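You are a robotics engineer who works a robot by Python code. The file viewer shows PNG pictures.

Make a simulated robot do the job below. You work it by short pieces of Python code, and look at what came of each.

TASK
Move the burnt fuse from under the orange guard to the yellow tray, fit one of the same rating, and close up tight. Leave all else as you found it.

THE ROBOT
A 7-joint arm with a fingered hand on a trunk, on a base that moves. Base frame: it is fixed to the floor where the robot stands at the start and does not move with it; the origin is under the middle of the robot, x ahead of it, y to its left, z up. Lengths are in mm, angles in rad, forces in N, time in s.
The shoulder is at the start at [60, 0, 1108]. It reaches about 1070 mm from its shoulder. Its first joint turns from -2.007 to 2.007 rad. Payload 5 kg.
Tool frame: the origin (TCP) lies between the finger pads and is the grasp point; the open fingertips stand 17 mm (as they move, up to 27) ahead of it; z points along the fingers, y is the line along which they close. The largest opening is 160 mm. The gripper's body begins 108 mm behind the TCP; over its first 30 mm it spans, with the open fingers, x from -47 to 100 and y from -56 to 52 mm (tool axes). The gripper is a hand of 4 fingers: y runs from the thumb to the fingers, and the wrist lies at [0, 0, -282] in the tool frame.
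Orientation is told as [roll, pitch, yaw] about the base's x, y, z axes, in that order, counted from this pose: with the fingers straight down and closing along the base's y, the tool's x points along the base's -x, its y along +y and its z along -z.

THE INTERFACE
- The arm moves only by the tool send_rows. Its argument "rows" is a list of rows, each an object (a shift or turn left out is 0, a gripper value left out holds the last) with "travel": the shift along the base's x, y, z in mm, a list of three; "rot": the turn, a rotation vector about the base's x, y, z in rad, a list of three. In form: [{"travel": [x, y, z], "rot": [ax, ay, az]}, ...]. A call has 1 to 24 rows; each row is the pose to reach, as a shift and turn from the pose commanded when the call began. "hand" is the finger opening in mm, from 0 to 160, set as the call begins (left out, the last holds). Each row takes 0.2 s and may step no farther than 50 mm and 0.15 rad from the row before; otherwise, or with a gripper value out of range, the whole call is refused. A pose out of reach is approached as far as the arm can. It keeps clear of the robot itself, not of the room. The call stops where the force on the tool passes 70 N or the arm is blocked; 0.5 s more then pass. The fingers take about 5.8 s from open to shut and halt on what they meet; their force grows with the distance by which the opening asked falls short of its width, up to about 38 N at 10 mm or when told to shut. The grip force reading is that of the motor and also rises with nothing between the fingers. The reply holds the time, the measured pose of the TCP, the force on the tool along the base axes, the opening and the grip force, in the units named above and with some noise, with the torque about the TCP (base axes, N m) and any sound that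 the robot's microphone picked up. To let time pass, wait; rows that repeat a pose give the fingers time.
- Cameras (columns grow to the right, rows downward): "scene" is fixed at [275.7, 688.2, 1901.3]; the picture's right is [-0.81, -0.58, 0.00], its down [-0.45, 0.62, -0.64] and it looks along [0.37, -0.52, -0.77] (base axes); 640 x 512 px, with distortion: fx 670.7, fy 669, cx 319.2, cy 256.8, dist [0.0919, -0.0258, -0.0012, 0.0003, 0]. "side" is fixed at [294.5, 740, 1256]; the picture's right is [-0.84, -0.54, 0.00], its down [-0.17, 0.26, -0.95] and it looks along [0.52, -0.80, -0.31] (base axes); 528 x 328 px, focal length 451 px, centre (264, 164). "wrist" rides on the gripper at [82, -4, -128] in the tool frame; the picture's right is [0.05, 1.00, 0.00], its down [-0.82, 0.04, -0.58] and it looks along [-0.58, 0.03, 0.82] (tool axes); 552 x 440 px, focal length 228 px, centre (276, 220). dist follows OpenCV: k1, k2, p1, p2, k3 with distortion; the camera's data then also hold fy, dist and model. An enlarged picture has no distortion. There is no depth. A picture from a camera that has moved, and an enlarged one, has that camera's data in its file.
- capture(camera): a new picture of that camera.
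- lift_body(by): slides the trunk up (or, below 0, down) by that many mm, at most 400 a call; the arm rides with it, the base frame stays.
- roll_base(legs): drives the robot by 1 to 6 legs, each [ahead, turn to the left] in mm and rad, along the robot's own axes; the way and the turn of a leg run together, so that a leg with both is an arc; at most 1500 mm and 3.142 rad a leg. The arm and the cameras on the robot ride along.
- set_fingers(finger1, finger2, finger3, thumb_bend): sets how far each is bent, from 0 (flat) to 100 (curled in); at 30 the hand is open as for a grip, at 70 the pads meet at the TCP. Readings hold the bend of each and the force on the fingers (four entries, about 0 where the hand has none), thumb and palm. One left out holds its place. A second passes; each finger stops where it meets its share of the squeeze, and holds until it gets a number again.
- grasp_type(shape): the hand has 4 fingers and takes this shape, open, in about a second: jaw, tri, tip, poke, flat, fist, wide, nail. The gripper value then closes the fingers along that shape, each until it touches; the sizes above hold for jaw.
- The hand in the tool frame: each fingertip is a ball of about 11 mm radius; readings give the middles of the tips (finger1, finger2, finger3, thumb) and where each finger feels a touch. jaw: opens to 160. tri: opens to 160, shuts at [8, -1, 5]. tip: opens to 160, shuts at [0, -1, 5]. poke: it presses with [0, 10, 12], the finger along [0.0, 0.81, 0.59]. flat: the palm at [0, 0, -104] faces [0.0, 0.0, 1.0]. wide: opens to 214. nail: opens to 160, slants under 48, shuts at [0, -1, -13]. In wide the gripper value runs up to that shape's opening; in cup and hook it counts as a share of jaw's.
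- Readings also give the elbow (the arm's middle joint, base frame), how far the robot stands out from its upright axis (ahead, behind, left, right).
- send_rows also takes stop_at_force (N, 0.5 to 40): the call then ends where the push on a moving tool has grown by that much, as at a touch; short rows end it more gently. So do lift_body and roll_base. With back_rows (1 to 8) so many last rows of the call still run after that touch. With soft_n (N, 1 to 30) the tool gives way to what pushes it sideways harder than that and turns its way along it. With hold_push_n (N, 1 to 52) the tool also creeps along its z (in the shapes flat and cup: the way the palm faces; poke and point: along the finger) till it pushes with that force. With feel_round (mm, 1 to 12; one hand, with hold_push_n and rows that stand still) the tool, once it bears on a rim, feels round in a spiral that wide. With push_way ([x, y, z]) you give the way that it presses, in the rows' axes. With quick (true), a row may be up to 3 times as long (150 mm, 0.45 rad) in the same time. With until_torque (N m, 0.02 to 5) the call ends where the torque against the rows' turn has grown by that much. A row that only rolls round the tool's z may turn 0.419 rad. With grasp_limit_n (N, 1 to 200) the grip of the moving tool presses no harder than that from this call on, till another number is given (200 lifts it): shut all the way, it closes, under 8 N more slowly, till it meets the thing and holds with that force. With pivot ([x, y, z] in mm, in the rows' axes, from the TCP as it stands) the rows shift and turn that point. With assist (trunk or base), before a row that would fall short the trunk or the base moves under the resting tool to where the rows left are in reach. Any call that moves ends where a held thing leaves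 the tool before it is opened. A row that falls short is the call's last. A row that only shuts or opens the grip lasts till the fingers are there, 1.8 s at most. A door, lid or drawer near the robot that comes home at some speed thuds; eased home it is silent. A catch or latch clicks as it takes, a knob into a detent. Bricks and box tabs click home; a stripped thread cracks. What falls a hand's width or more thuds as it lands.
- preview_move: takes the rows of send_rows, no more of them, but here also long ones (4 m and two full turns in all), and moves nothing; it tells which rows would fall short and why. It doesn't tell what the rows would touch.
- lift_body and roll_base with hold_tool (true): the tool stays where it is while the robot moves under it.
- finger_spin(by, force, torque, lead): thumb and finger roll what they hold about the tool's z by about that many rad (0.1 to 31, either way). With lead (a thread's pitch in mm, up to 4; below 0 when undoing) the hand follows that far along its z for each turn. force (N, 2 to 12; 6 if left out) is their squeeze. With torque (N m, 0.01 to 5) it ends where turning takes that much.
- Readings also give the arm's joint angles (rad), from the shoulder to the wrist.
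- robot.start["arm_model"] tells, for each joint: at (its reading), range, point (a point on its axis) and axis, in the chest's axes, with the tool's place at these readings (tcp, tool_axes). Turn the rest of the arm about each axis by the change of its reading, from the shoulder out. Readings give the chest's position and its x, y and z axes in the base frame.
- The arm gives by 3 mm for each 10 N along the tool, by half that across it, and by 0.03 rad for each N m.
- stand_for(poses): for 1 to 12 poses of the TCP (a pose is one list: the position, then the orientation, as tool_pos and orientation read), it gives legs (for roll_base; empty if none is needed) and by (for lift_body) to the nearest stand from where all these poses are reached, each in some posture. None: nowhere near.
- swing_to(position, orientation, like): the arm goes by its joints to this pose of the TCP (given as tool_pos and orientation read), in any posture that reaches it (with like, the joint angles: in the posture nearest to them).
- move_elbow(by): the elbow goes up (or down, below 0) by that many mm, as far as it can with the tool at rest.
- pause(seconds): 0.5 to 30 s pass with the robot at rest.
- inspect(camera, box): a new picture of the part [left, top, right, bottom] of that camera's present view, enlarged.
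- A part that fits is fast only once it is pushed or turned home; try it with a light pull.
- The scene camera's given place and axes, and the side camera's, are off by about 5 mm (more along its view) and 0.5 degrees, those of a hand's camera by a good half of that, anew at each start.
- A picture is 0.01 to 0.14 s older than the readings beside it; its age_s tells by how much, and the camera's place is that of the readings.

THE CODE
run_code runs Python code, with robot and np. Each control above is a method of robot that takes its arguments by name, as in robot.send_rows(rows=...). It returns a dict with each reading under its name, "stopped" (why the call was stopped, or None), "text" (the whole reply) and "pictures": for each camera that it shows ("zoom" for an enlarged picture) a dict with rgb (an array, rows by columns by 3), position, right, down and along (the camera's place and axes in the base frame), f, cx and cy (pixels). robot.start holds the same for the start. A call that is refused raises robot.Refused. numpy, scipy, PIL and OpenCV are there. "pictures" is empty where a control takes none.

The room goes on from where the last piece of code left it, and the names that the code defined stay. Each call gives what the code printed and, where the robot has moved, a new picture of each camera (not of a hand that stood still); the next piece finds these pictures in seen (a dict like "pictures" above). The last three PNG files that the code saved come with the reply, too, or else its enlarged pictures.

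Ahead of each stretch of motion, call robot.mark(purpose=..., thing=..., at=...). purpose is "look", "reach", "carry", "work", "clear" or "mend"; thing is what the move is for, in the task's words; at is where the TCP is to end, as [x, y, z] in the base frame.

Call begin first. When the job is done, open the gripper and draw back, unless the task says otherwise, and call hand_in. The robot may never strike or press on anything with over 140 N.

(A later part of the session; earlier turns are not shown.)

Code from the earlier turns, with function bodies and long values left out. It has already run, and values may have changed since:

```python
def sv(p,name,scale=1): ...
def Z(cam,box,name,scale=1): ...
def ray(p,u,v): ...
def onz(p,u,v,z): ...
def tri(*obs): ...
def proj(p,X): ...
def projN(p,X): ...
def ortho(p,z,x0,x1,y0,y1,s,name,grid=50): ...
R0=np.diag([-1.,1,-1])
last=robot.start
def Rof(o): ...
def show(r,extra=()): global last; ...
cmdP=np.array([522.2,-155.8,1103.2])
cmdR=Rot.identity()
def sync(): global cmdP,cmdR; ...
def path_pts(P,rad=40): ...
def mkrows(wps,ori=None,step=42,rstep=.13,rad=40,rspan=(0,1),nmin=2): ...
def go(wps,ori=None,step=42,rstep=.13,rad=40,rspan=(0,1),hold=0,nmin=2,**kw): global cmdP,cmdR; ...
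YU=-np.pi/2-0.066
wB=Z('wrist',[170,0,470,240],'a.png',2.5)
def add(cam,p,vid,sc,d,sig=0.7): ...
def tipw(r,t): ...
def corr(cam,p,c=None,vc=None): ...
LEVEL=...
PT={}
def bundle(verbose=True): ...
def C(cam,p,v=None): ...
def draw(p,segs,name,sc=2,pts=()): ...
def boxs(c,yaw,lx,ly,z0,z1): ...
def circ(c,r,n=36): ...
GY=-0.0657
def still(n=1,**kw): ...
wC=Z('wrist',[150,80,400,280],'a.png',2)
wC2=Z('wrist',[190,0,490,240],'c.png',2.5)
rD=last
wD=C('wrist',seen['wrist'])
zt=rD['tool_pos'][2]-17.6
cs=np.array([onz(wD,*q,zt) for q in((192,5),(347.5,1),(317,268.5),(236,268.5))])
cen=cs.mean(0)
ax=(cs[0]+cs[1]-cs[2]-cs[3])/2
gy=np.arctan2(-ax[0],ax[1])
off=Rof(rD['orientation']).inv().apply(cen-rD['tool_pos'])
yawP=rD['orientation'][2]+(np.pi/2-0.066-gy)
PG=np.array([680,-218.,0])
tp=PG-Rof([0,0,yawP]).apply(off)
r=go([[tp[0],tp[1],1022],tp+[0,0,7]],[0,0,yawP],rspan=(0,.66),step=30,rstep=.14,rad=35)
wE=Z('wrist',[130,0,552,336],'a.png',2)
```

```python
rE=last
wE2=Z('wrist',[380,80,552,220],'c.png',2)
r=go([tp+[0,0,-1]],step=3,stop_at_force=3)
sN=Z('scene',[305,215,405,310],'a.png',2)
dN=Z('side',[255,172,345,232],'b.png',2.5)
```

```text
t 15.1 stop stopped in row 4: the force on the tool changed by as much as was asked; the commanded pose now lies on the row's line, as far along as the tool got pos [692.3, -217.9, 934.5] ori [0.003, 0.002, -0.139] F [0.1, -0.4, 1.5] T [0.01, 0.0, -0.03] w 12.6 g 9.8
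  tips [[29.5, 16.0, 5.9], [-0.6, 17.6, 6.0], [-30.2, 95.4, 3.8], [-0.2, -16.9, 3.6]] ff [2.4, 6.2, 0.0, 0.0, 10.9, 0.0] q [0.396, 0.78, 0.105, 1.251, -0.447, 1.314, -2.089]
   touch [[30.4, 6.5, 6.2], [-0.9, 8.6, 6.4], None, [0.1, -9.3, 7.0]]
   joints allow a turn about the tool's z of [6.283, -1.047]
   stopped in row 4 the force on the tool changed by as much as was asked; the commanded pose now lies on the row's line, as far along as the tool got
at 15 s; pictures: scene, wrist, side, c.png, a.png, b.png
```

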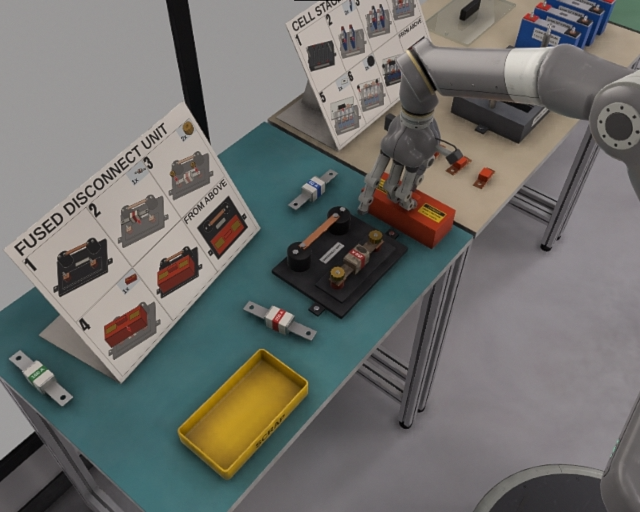

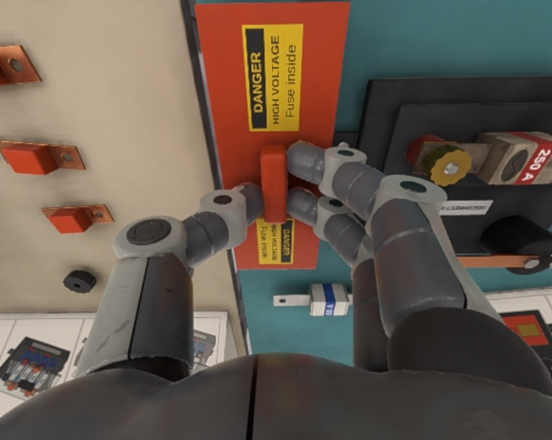

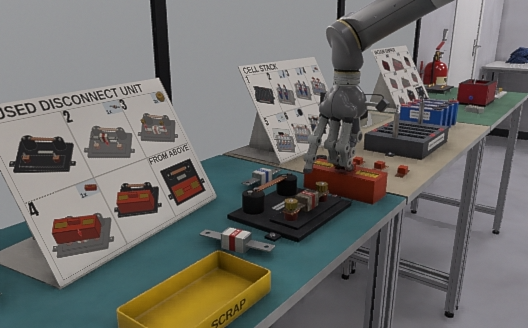

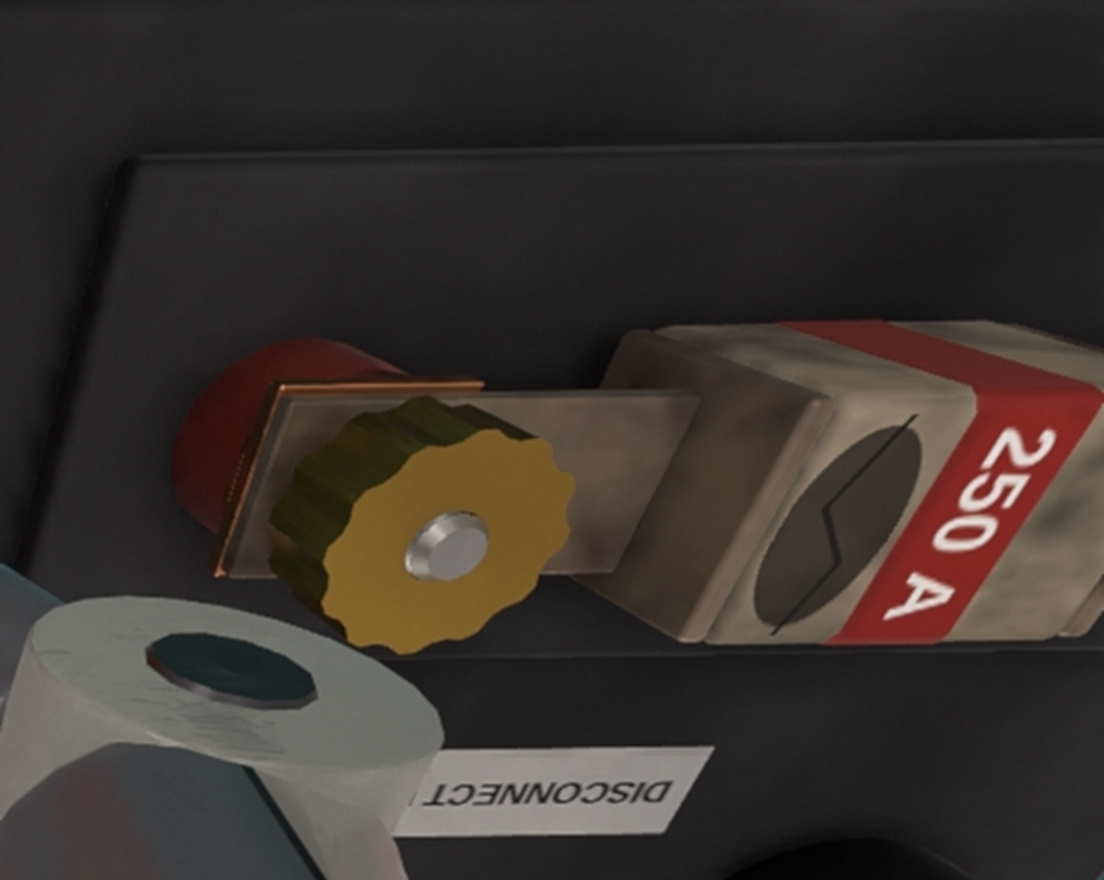

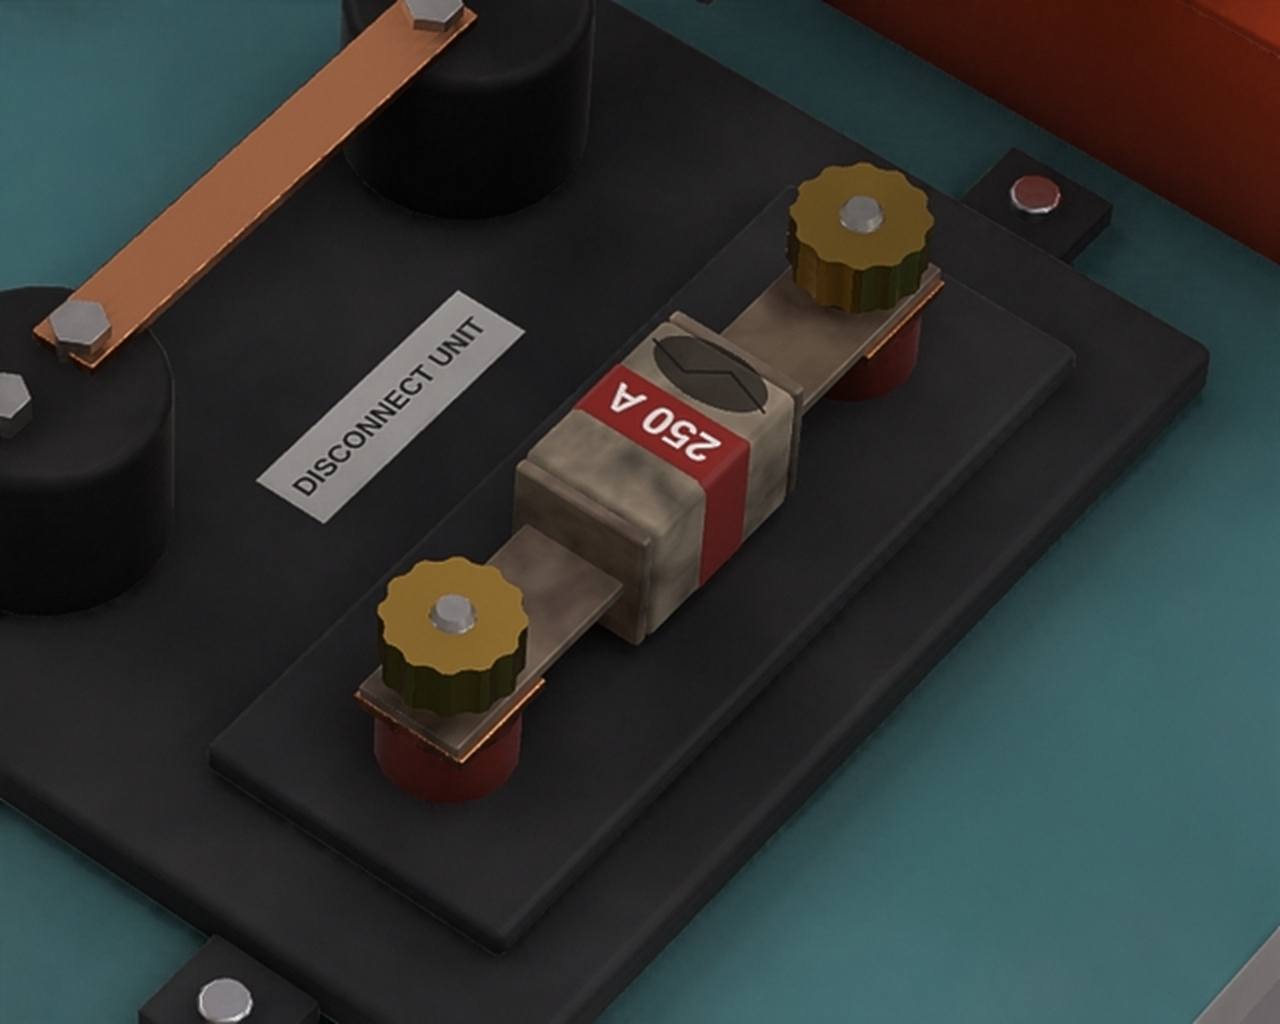

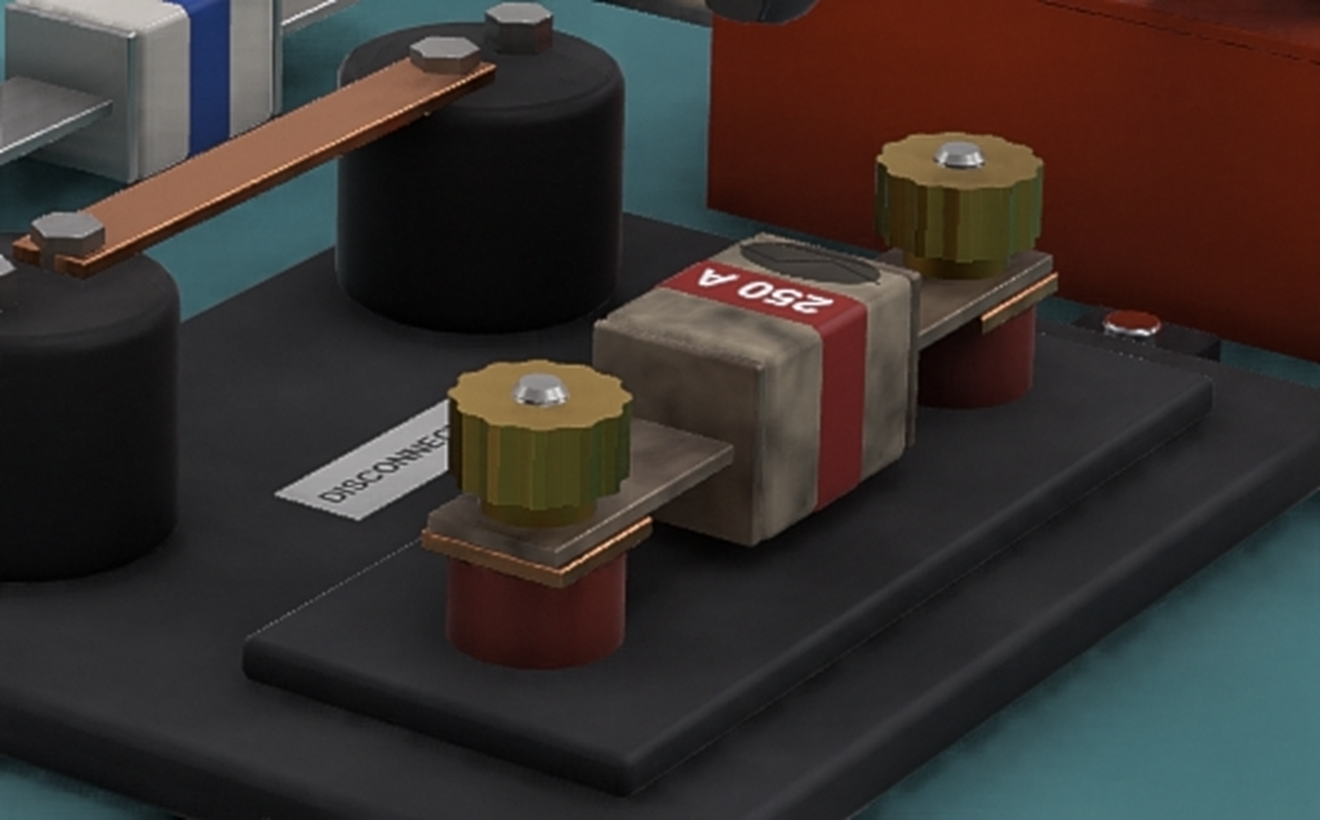

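```python
rPark=last
add('scene',sN,'N',2,{'studR':(862,209),'studL':(453,608),'pl1':(257,480),'pl2':(324,523),'pl3':(525,332),'pl4':(459,290),'lugR':(1035,191),'cuR_a':(943,280),'cuR_b':(868,353),'cuL_a':(462,759),'cuL_b':(355,692),'cuL_c':(545,678),'bladeL_n':(623,586)},1.0)
add('side',dN,'N',2.5,{'studR':(959,149),'studL':(541,382),'pl1':(274,493),'pl2':(359,520),'lugR':(1132,320),'cuR_a':(1058,275),'cuR_b':(984,320),'cuL_a':(562,573),'cuL_b':(421,534),'cuL_c':(652,520),'bladeL_n':(733,447)},1.0)
add('wrist',wE2,'E',2,{'studR':(457,554),'pl1':(664,833),'pl2':(715,746),'cuR_a':(279,386),'cuR_b':(485,385)},1.0)
add('wrist',wE,'E',2,{'blue_holeR':(399,781),'boltL_in':(1041,683)})
LEVEL+=[['studR','studL'],['pl1','pl2'],['cuR_a','cuR_b','cuL_a','cuL_b','cuL_c']]
add('wrist',wB,'B',2.5,{'pl2':(678,495),'pl1':(749,499),'pl3':(642,746)})
add('wrist',wC2,'C',2.5,{'pl1':(776,558)})
bundle(['stud','cu','blade','g_top','pl','bolt'])
sn,dn,we=C('scene',sN),C('side',dN),C('wrist',wE2,'E')
S=[]
for k in('studR','studL'):
    c=PT[k];S+=circ(c-[0,0,2.5],14)+circ(c-[0,0,16],14)+circ(c-[0,0,20.5],9)
S+=boxs((PT['studR']+PT['studL'])/2,GY,32,48,PT['bladeL_n'][2]-17.2,PT['bladeL_n'][2]+14.8)
draw(sn,S,'a.png');draw(dn,S,'b.png',2.5);draw(we,S,'c.png')
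```

```text
rms 0.4998485261786316 {'scene': array([-0.192, -0.276,  5.403, -0.003,  0.01 , -0.002]), 'side': array([-1.328, -1.677,  3.305, -0.001,  0.003, -0.002]), 'wrist': array([ 1.542,  2.221,  0.431, -0.003,  0.   , -0.003])}
 out side A lab1 [-2.621 -0.257]
bladeL_n [680.1 -11.7 899.7] [0.6 0.9 1. ]
boltL_in [785.1   7.4 918.2] [0.4 0.5 0.8]
boltL_out [786.7  29.3 918.1] [0.5 0.6 0.8]
boltR_in [778.4 -94.8 918.1] [0.5 0.5 0.8]
boltR_out [ 776.8 -116.7  918.1] [0.5 0.5 0.8]
cuL_a [682.7  34.9 896.6] [0.6 0.7 0.7]
cuL_b [706.4  33.7 896.5] [0.6 0.7 0.7]
cuL_c [681.   11.5 896.5] [0.6 0.7 0.7]
cuR_a [ 672.7 -108.6  896.6] [0.4 0.4 0.7]
cuR_b [674.5 -84.7 896.7] [0.4 0.5 0.7]
g_top_farL [732.4  51.  928.8] [0.5 0.6 0.7]
g_top_farR [ 720.1 -130.6  928.7] [0.4 0.4 0.7]
g_top_nearL [658.8  55.9 928.7] [0.6 0.6 0.7]
g_top_nearR [ 646.5 -125.1  928.8] [0.4 0.4 0.7]
pl1 [759.6 -12.  873.1] [0.4 0.5 0.8]
pl2 [743.4 -10.9 873. ] [0.4 0.5 0.8]
pl3 [739.3 -71.  872.8] [0.7 1.1 1.8]
studL [693.6  22.8 918.8] [0.6 0.7 0.7]
studR [685.4 -97.3 918.7] [0.4 0.4 0.7]
at 15 s; pictures: a.png, b.png, c.png
```

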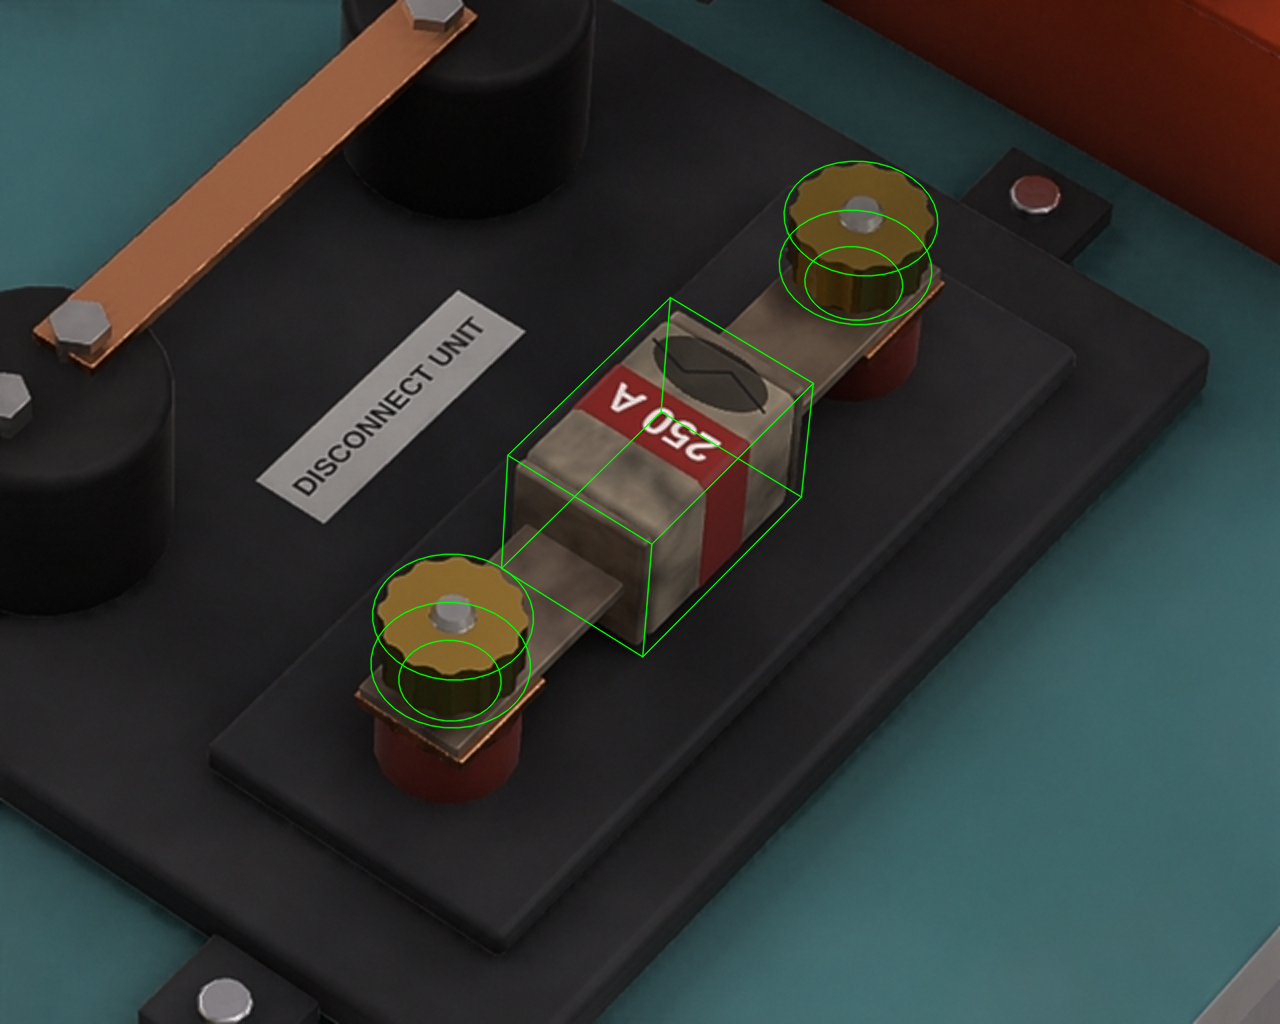

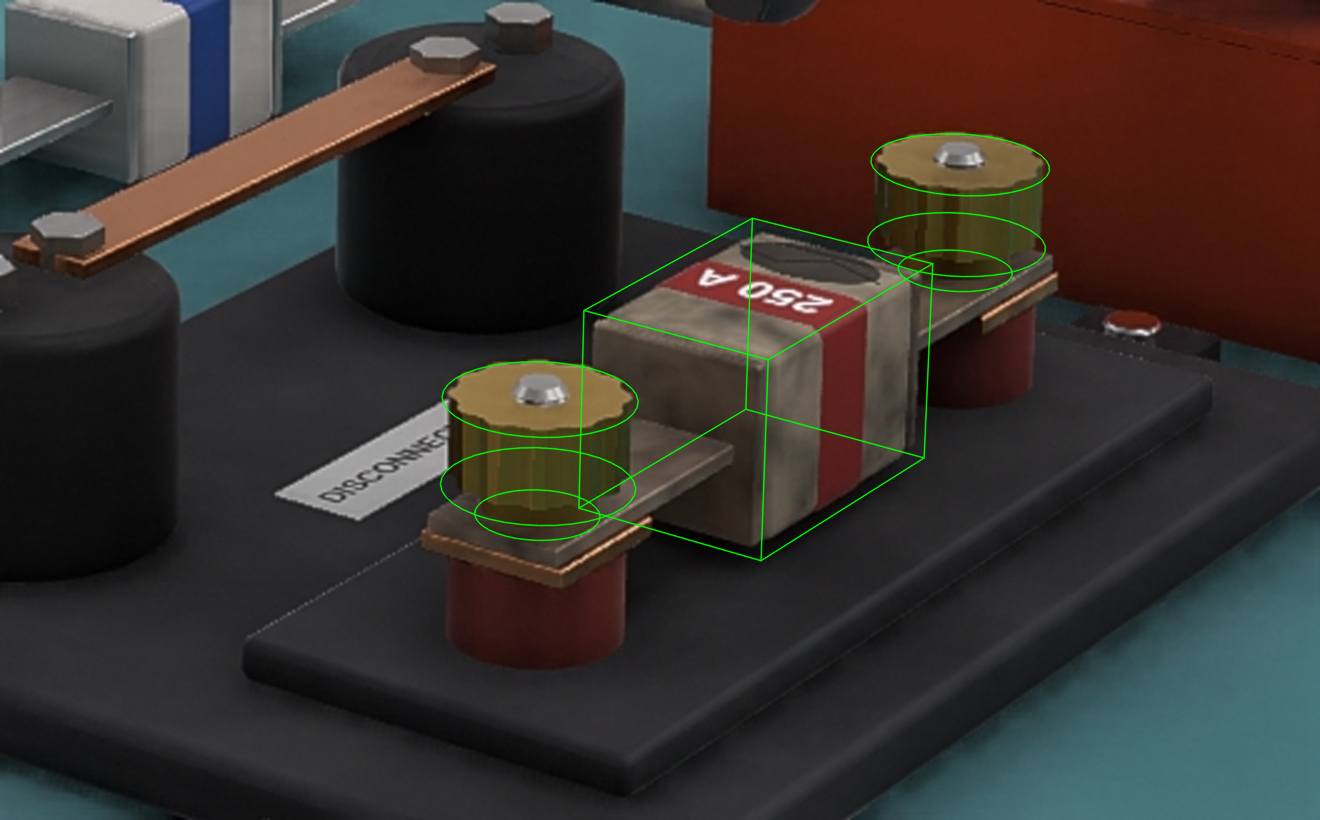

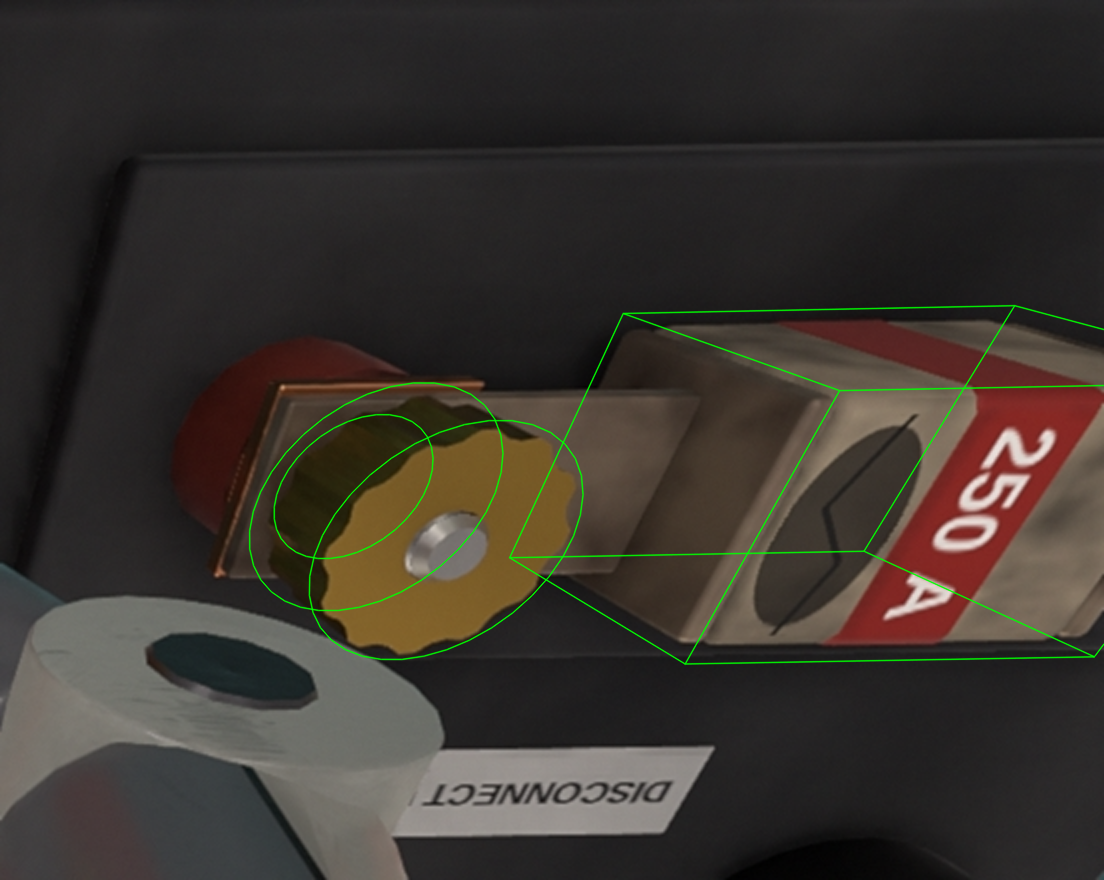

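```python
def go(wps,ori=None,step=42,rstep=.13,rad=40,rspan=(0,1),hold=0,nmin=2,pre=0,**kw):
    global cmdP,cmdR
    rows=mkrows(wps,ori,step,rstep,rad,rspan,nmin); rows=[{'travel':[0,0,0]}]*pre+rows+[rows[-1]]*hold
    r=show(robot.send_rows(rows=rows,**kw))
    if r['stopped'] or 'hold_push_n' in kw or 'soft_n' in kw: sync()
    else:
        cmdP=np.array(wps[-1],float)
        if ori is not None: cmdR=Rof(ori)
    return r
robot.mark(purpose='clear',thing='orange guard',at=[691,-205,990])
r=go([[692.3,-217.9,972],[691,-205,990]],step=22,pre=1,hand=34,rad=15)
YN=YU+np.pi
SR=PT['studR'].copy();SL=PT['studL'].copy()
robot.mark(purpose='reach',thing='right nut of the fuse',at=[SR[0],SR[1],916])
show(robot.grasp_type(shape='tip'))
for dy in (YN-2*np.pi+0.139,YN+0.139,1.2+.139):
    rows=[{'travel':(np.array([SR[0],SR[1],985])-cmdP)*k/8,'rot':[0,0,dy*k/8]} for k in range(1,9)]
    rows=[{'travel':list(map(float,q['travel'])),'rot':q['rot']} for q in rows]
    print(dy,robot.preview_move(rows=rows)['text'])
```

```text
t 17.4 stop None pos [690.6, -206.1, 990.5] ori [0.003, 0.0, -0.139] F [0.4, 0.4, 0.1] T [0.02, 0.0, -0.01] w 34.7 g 0.0
  tips [[29.8, 27.2, 6.3], [-0.3, 27.3, 5.9], [-30.2, 125.3, -15.0], [0.6, -30.3, 4.6]] ff [0.0, 0.1, 0.0, 0.1, 0.0, 0.0] q [0.377, 0.71, 0.105, 1.227, -0.48, 1.431, -2.117]
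   joints allow a turn about the tool's z of [6.283, -1.047]
t 18.3 stop None pos [690.2, -205.2, 990.1] ori [0.003, 0.002, -0.139] F [0.4, 0.5, -0.5] T [-0.03, 0.01, 0.01] w 160.0 g 0.1
  tips [[29.8, 114.5, -7.3], [-0.7, 89.4, 7.7], [-30.2, 125.3, -15.0], [-0.1, -87.5, 6.0]] ff [0.0, 0.0, 0.0, 0.0, 0.1, 0.0] q [0.377, 0.712, 0.105, 1.225, -0.48, 1.433, -2.119]
-4.639388980384689 every row is in reach
fingertips at the last pose, as now bent (base frame): [[568.0, -120.0, 992.0], [595.0, -92.0, 978.0], [562.0, -59.0, 1000.0], [772.0, -103.0, 979.0]]
1.6437963267948965 would fall short: row 8 (row 8: joint 7 at its end (1 is at the shoulder); short by 13.0 mm and 0.209 rad; another posture of the arm reaches the last pose; with assist the robot looks for a place from which the rows are in reach)
fingertips at the last pose, as now bent (base frame): [[568.0, -120.0, 992.0], [595.0, -92.0, 978.0], [562.0, -59.0, 1000.0], [772.0, -103.0, 979.0]]
1.339 every row is in reach
fingertips at the last pose, as now bent (base frame): [[567.0, -84.0, 992.0], [601.0, -65.0, 978.0], [579.0, -24.0, 1000.0], [766.0, -129.0, 979.0]]
at 18 s; pictures: scene, wrist, side
```

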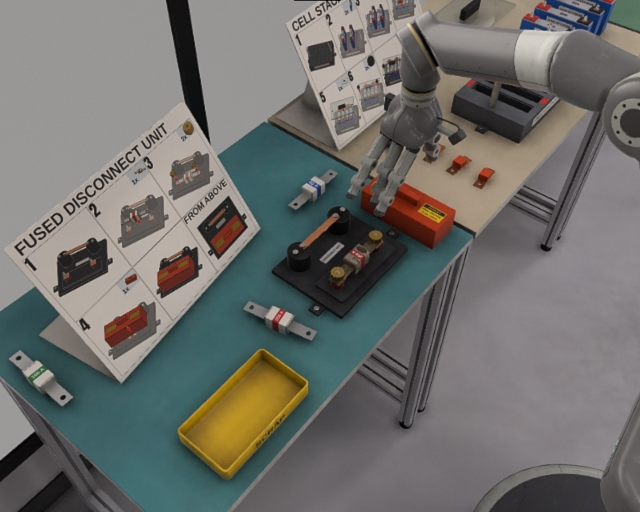

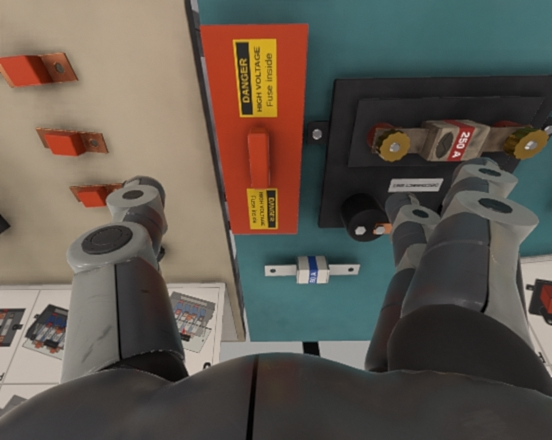

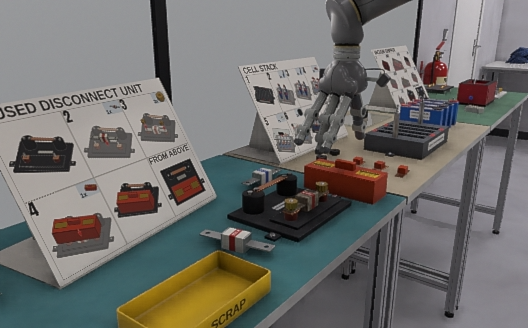

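```python
wF=Z('wrist',[300,80,552,281],'c.png',2.5); wF2=Z('wrist',[120,15,410,245],'d.png',2.5)
sync()
def turn_go(P,dyaw,n,**kw):
    global cmdP,cmdR
    t=np.linspace(0,1,201);v=np.minimum(1,np.minimum(t,1-t)/(2.5/n)+.1);c=np.r_[0,np.cumsum((v[1:]+v[:-1])/2)];c/=c[-1]
    u=np.interp(np.arange(1,n+1)/n,t,c)
    y0=cmdR.as_euler('xyz')[2];fix=(Rof([0,0,y0])*cmdR.inv()).as_rotvec()
    rows=[{'travel':((np.array(P)-cmdP)*k).tolist(),'rot':[0,0,float(dyaw*k)]} for k in u]
    r=show(robot.send_rows(rows=rows,**kw))
    if r['stopped']: sync()
    else: cmdP=np.array(P,float);cmdR=Rof([0,0,dyaw])*cmdR
    return r
r=turn_go([SR[0]-.8,SR[1],975],YN-2*np.pi+0.139,23,quick=True,hand=42)
wG=Z('wrist',[170,70,420,270],'a.png',2.5)
```

```text
t 23.4 stop None pos [685.3, -98.2, 975.3] ori [0.0, 0.007, 1.504] F [-0.4, 0.0, 0.4] T [0.01, 0.05, -0.01] w 40.4 g 0.1
  tips [[30.9, 122.4, -13.4], [-0.3, 31.6, 7.0], [-30.2, 125.3, -15.0], [0.1, -32.9, 4.3]] ff [0.1, 0.1, 0.0, 0.0, 0.1, 0.0] q [-0.422, 0.846, -0.963, 1.389, 0.26, 1.497, 2.189]
   joints allow a turn about the tool's z of [1.92, -5.934]
at 23 s; pictures: scene, wrist, side, c.png, d.png, a.png
```

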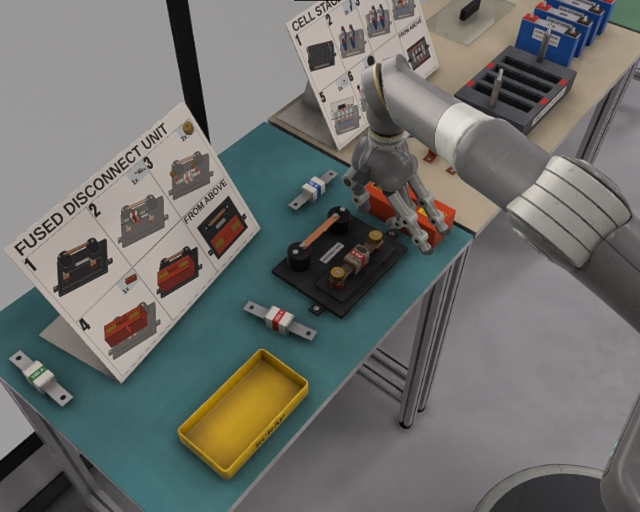

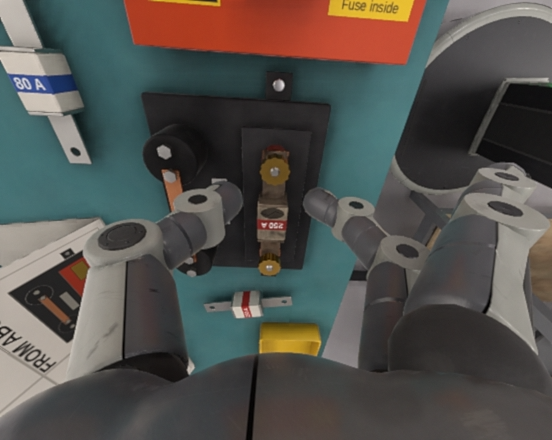

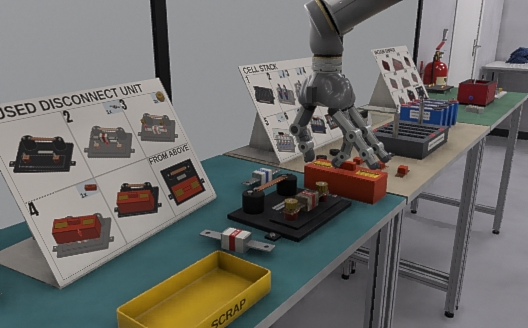

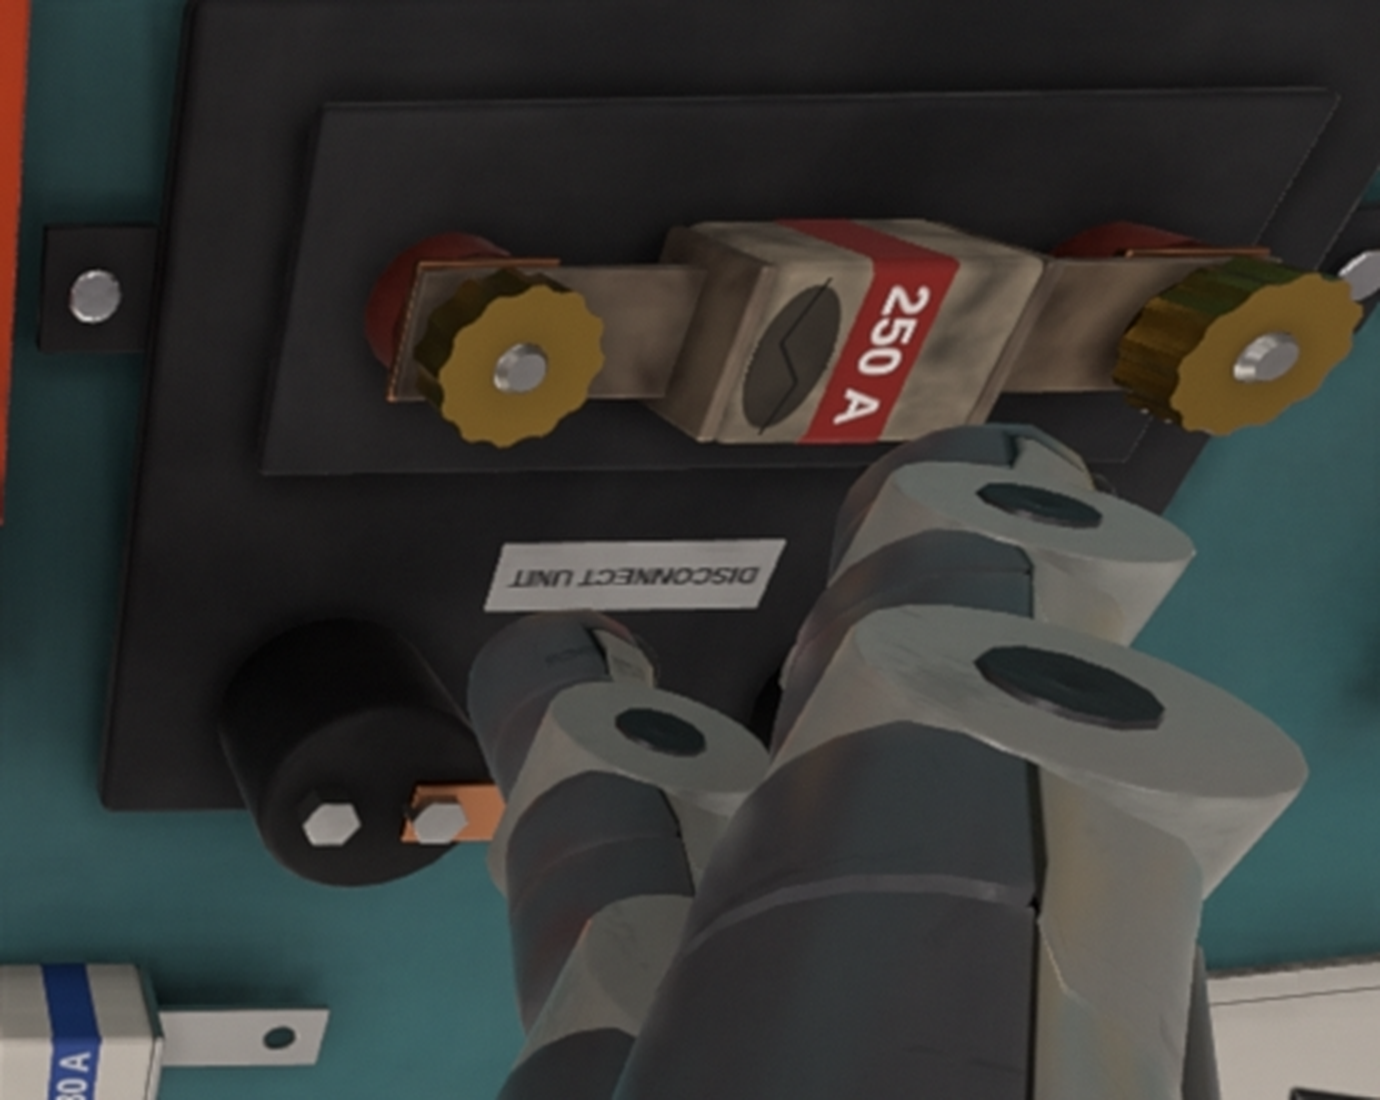

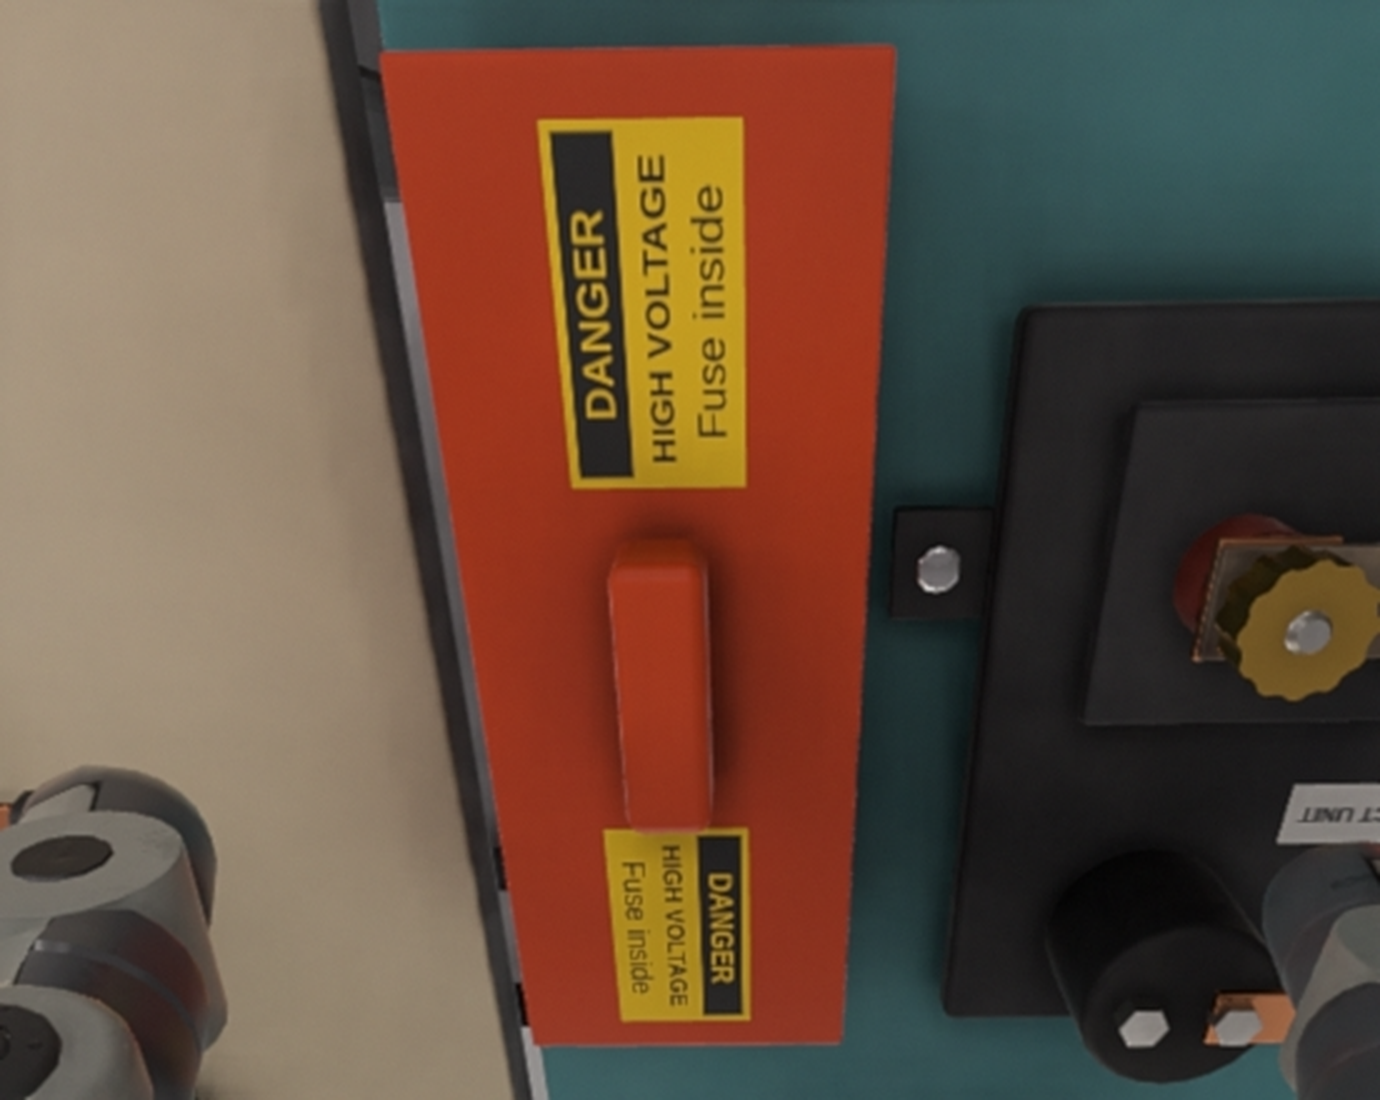

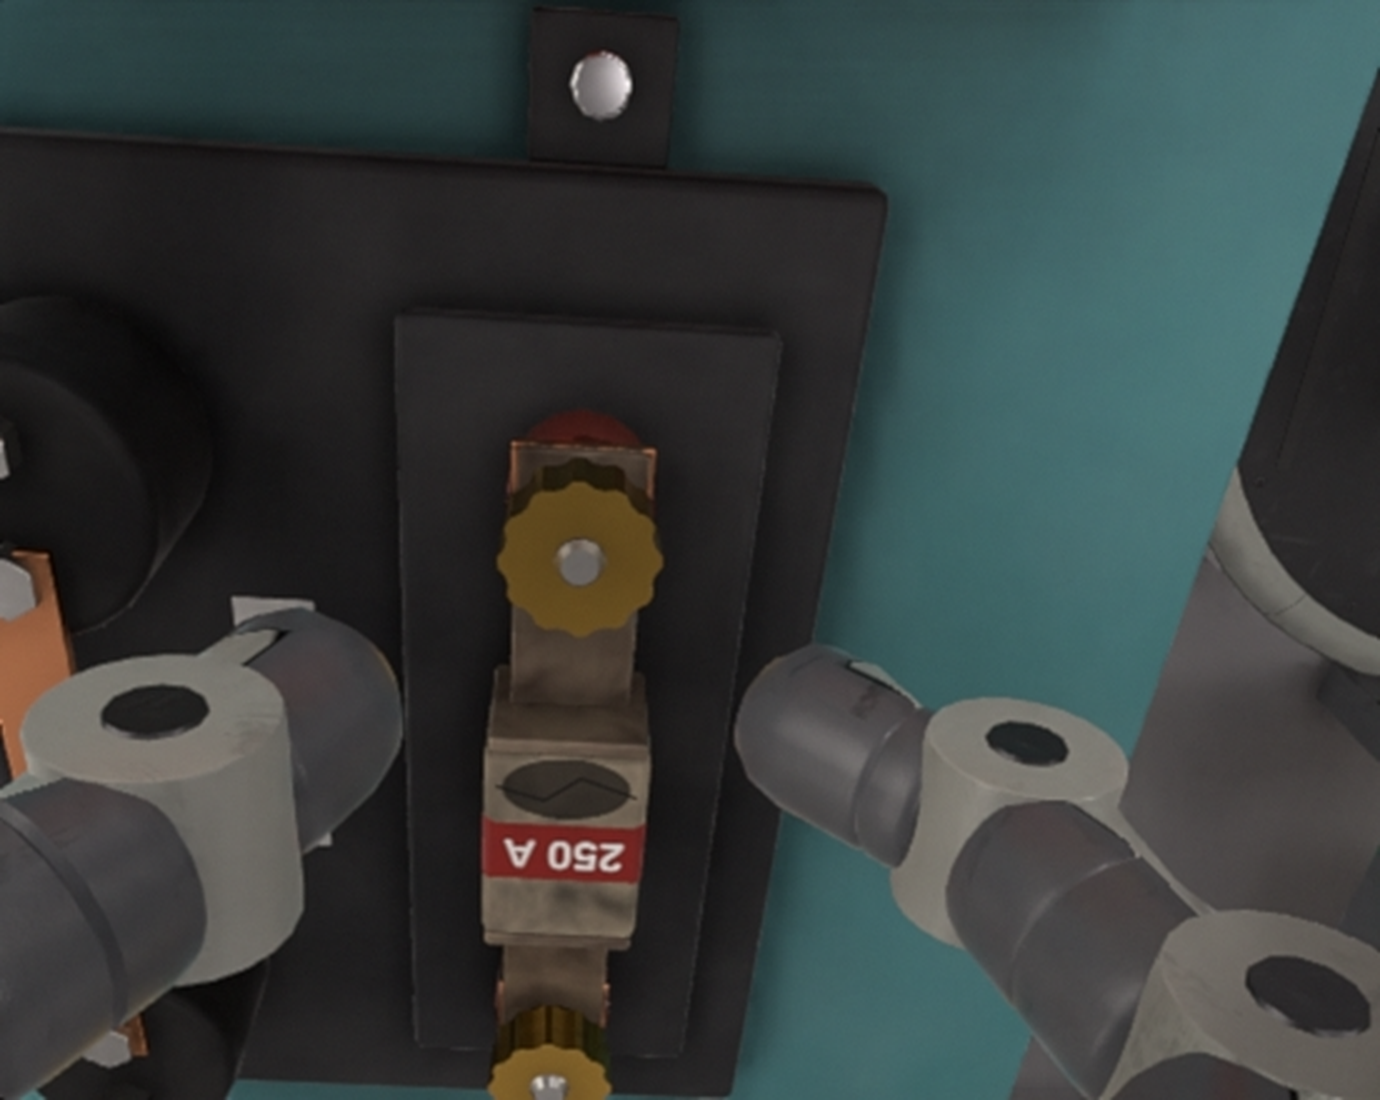

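```python
add('wrist',wF,'F',2.5,{'studR':(525,371),'studL':(1277,361),'pl1':(757,608),'pl2':(786,539),'pl3':(503,543),'pl4':(484,610),'boltR_out':(332,824),'boltR_in':(440,822),'blue_holeL':(279,1038),'lugR':(97,297),'cuR_a':(418,265),'cuR_b':(560,262),'cuL_c':(1127,252),'cuL_a':(1272,250)})
add('wrist',wG,'G',2.5,{'studR':(580,565),'studL':(548,1090),'lugR':(601,87),'pl4':(232,597),'pl3':(314,601),'cuR_a':(656,450),'boltL_in':(104,1047)})
bundle(['stud','cu','g_top'])
SR=PT['studR'].copy();SL=PT['studL'].copy()
def tcp_for(P,yaw,off=(0,-0.8,0)):
    return np.array(P,float)-Rof([0,0,yaw]).as_matrix()@R0@np.array(off,float)
print(cmdP,cmdR.as_euler('xyz'))
T=tcp_for([SR[0],SR[1],916],YN);print(T)
r=go([T+[0,0,25],T],[0,0,YN],step=18,hand=36)
wH=Z('wrist',[210,140,340,244],'a.png',2)
dH=Z('side',[285,160,355,210],'b.png',2)
```

```text
rms 0.5336994343666105 {'scene': array([-0.647, -0.699,  4.056, -0.004,  0.011, -0.   ]), 'side': array([-2.284, -1.496,  2.343, -0.001,  0.004, -0.002]), 'wrist': array([ 1.453,  2.121,  0.054, -0.003, -0.   , -0.001])}
 out side A lab1 [-2.66 -0.24]
 out wrist G studL [0.733 2.785]
cuL_a [682.4  35.4 896.7] [0.4 0.5 0.7]
cuL_b [706.3  33.9 896.6] [0.5 0.6 0.7]
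cuL_c [680.9  11.5 896.5] [0.4 0.4 0.7]
cuR_a [ 672.4 -108.5  896.6] [0.3 0.3 0.7]
cuR_b [674.2 -84.6 896.7] [0.3 0.3 0.7]
g_top_farL [732.3  51.2 928.9] [0.4 0.4 0.7]
g_top_farR [ 719.8 -130.5  928.8] [0.3 0.4 0.7]
g_top_nearL [658.7  56.2 928.8] [0.4 0.4 0.7]
g_top_nearR [ 646.1 -125.   928.9] [0.3 0.3 0.7]
studL [693.5  22.8 918.6] [0.3 0.4 0.7]
studR [685.  -97.3 918.6] [0.2 0.3 0.7]
[684.64  -97.261 975.   ] [0.003 0.002 1.505]
[684.246 -97.226 916.   ]
t 24.9 stop None pos [684.6, -97.0, 916.4] ori [-0.006, 0.002, 1.505] F [1.0, 0.2, 0.0] T [0.0, -0.01, 0.03] w 35.9 g 0.1
  tips [[29.3, 122.2, -12.2], [0.3, 27.9, 6.2], [-30.2, 122.6, -13.4], [0.0, -31.1, 4.3]] ff [0.1, 0.0, 0.1, 0.1, 0.1, 0.0] q [-0.412, 0.909, -0.923, 1.447, 0.372, 1.37, 2.19]
   joints allow a turn about the tool's z of [1.92, -6.109]
at 25 s; pictures: scene, wrist, side, a.png, b.png
```

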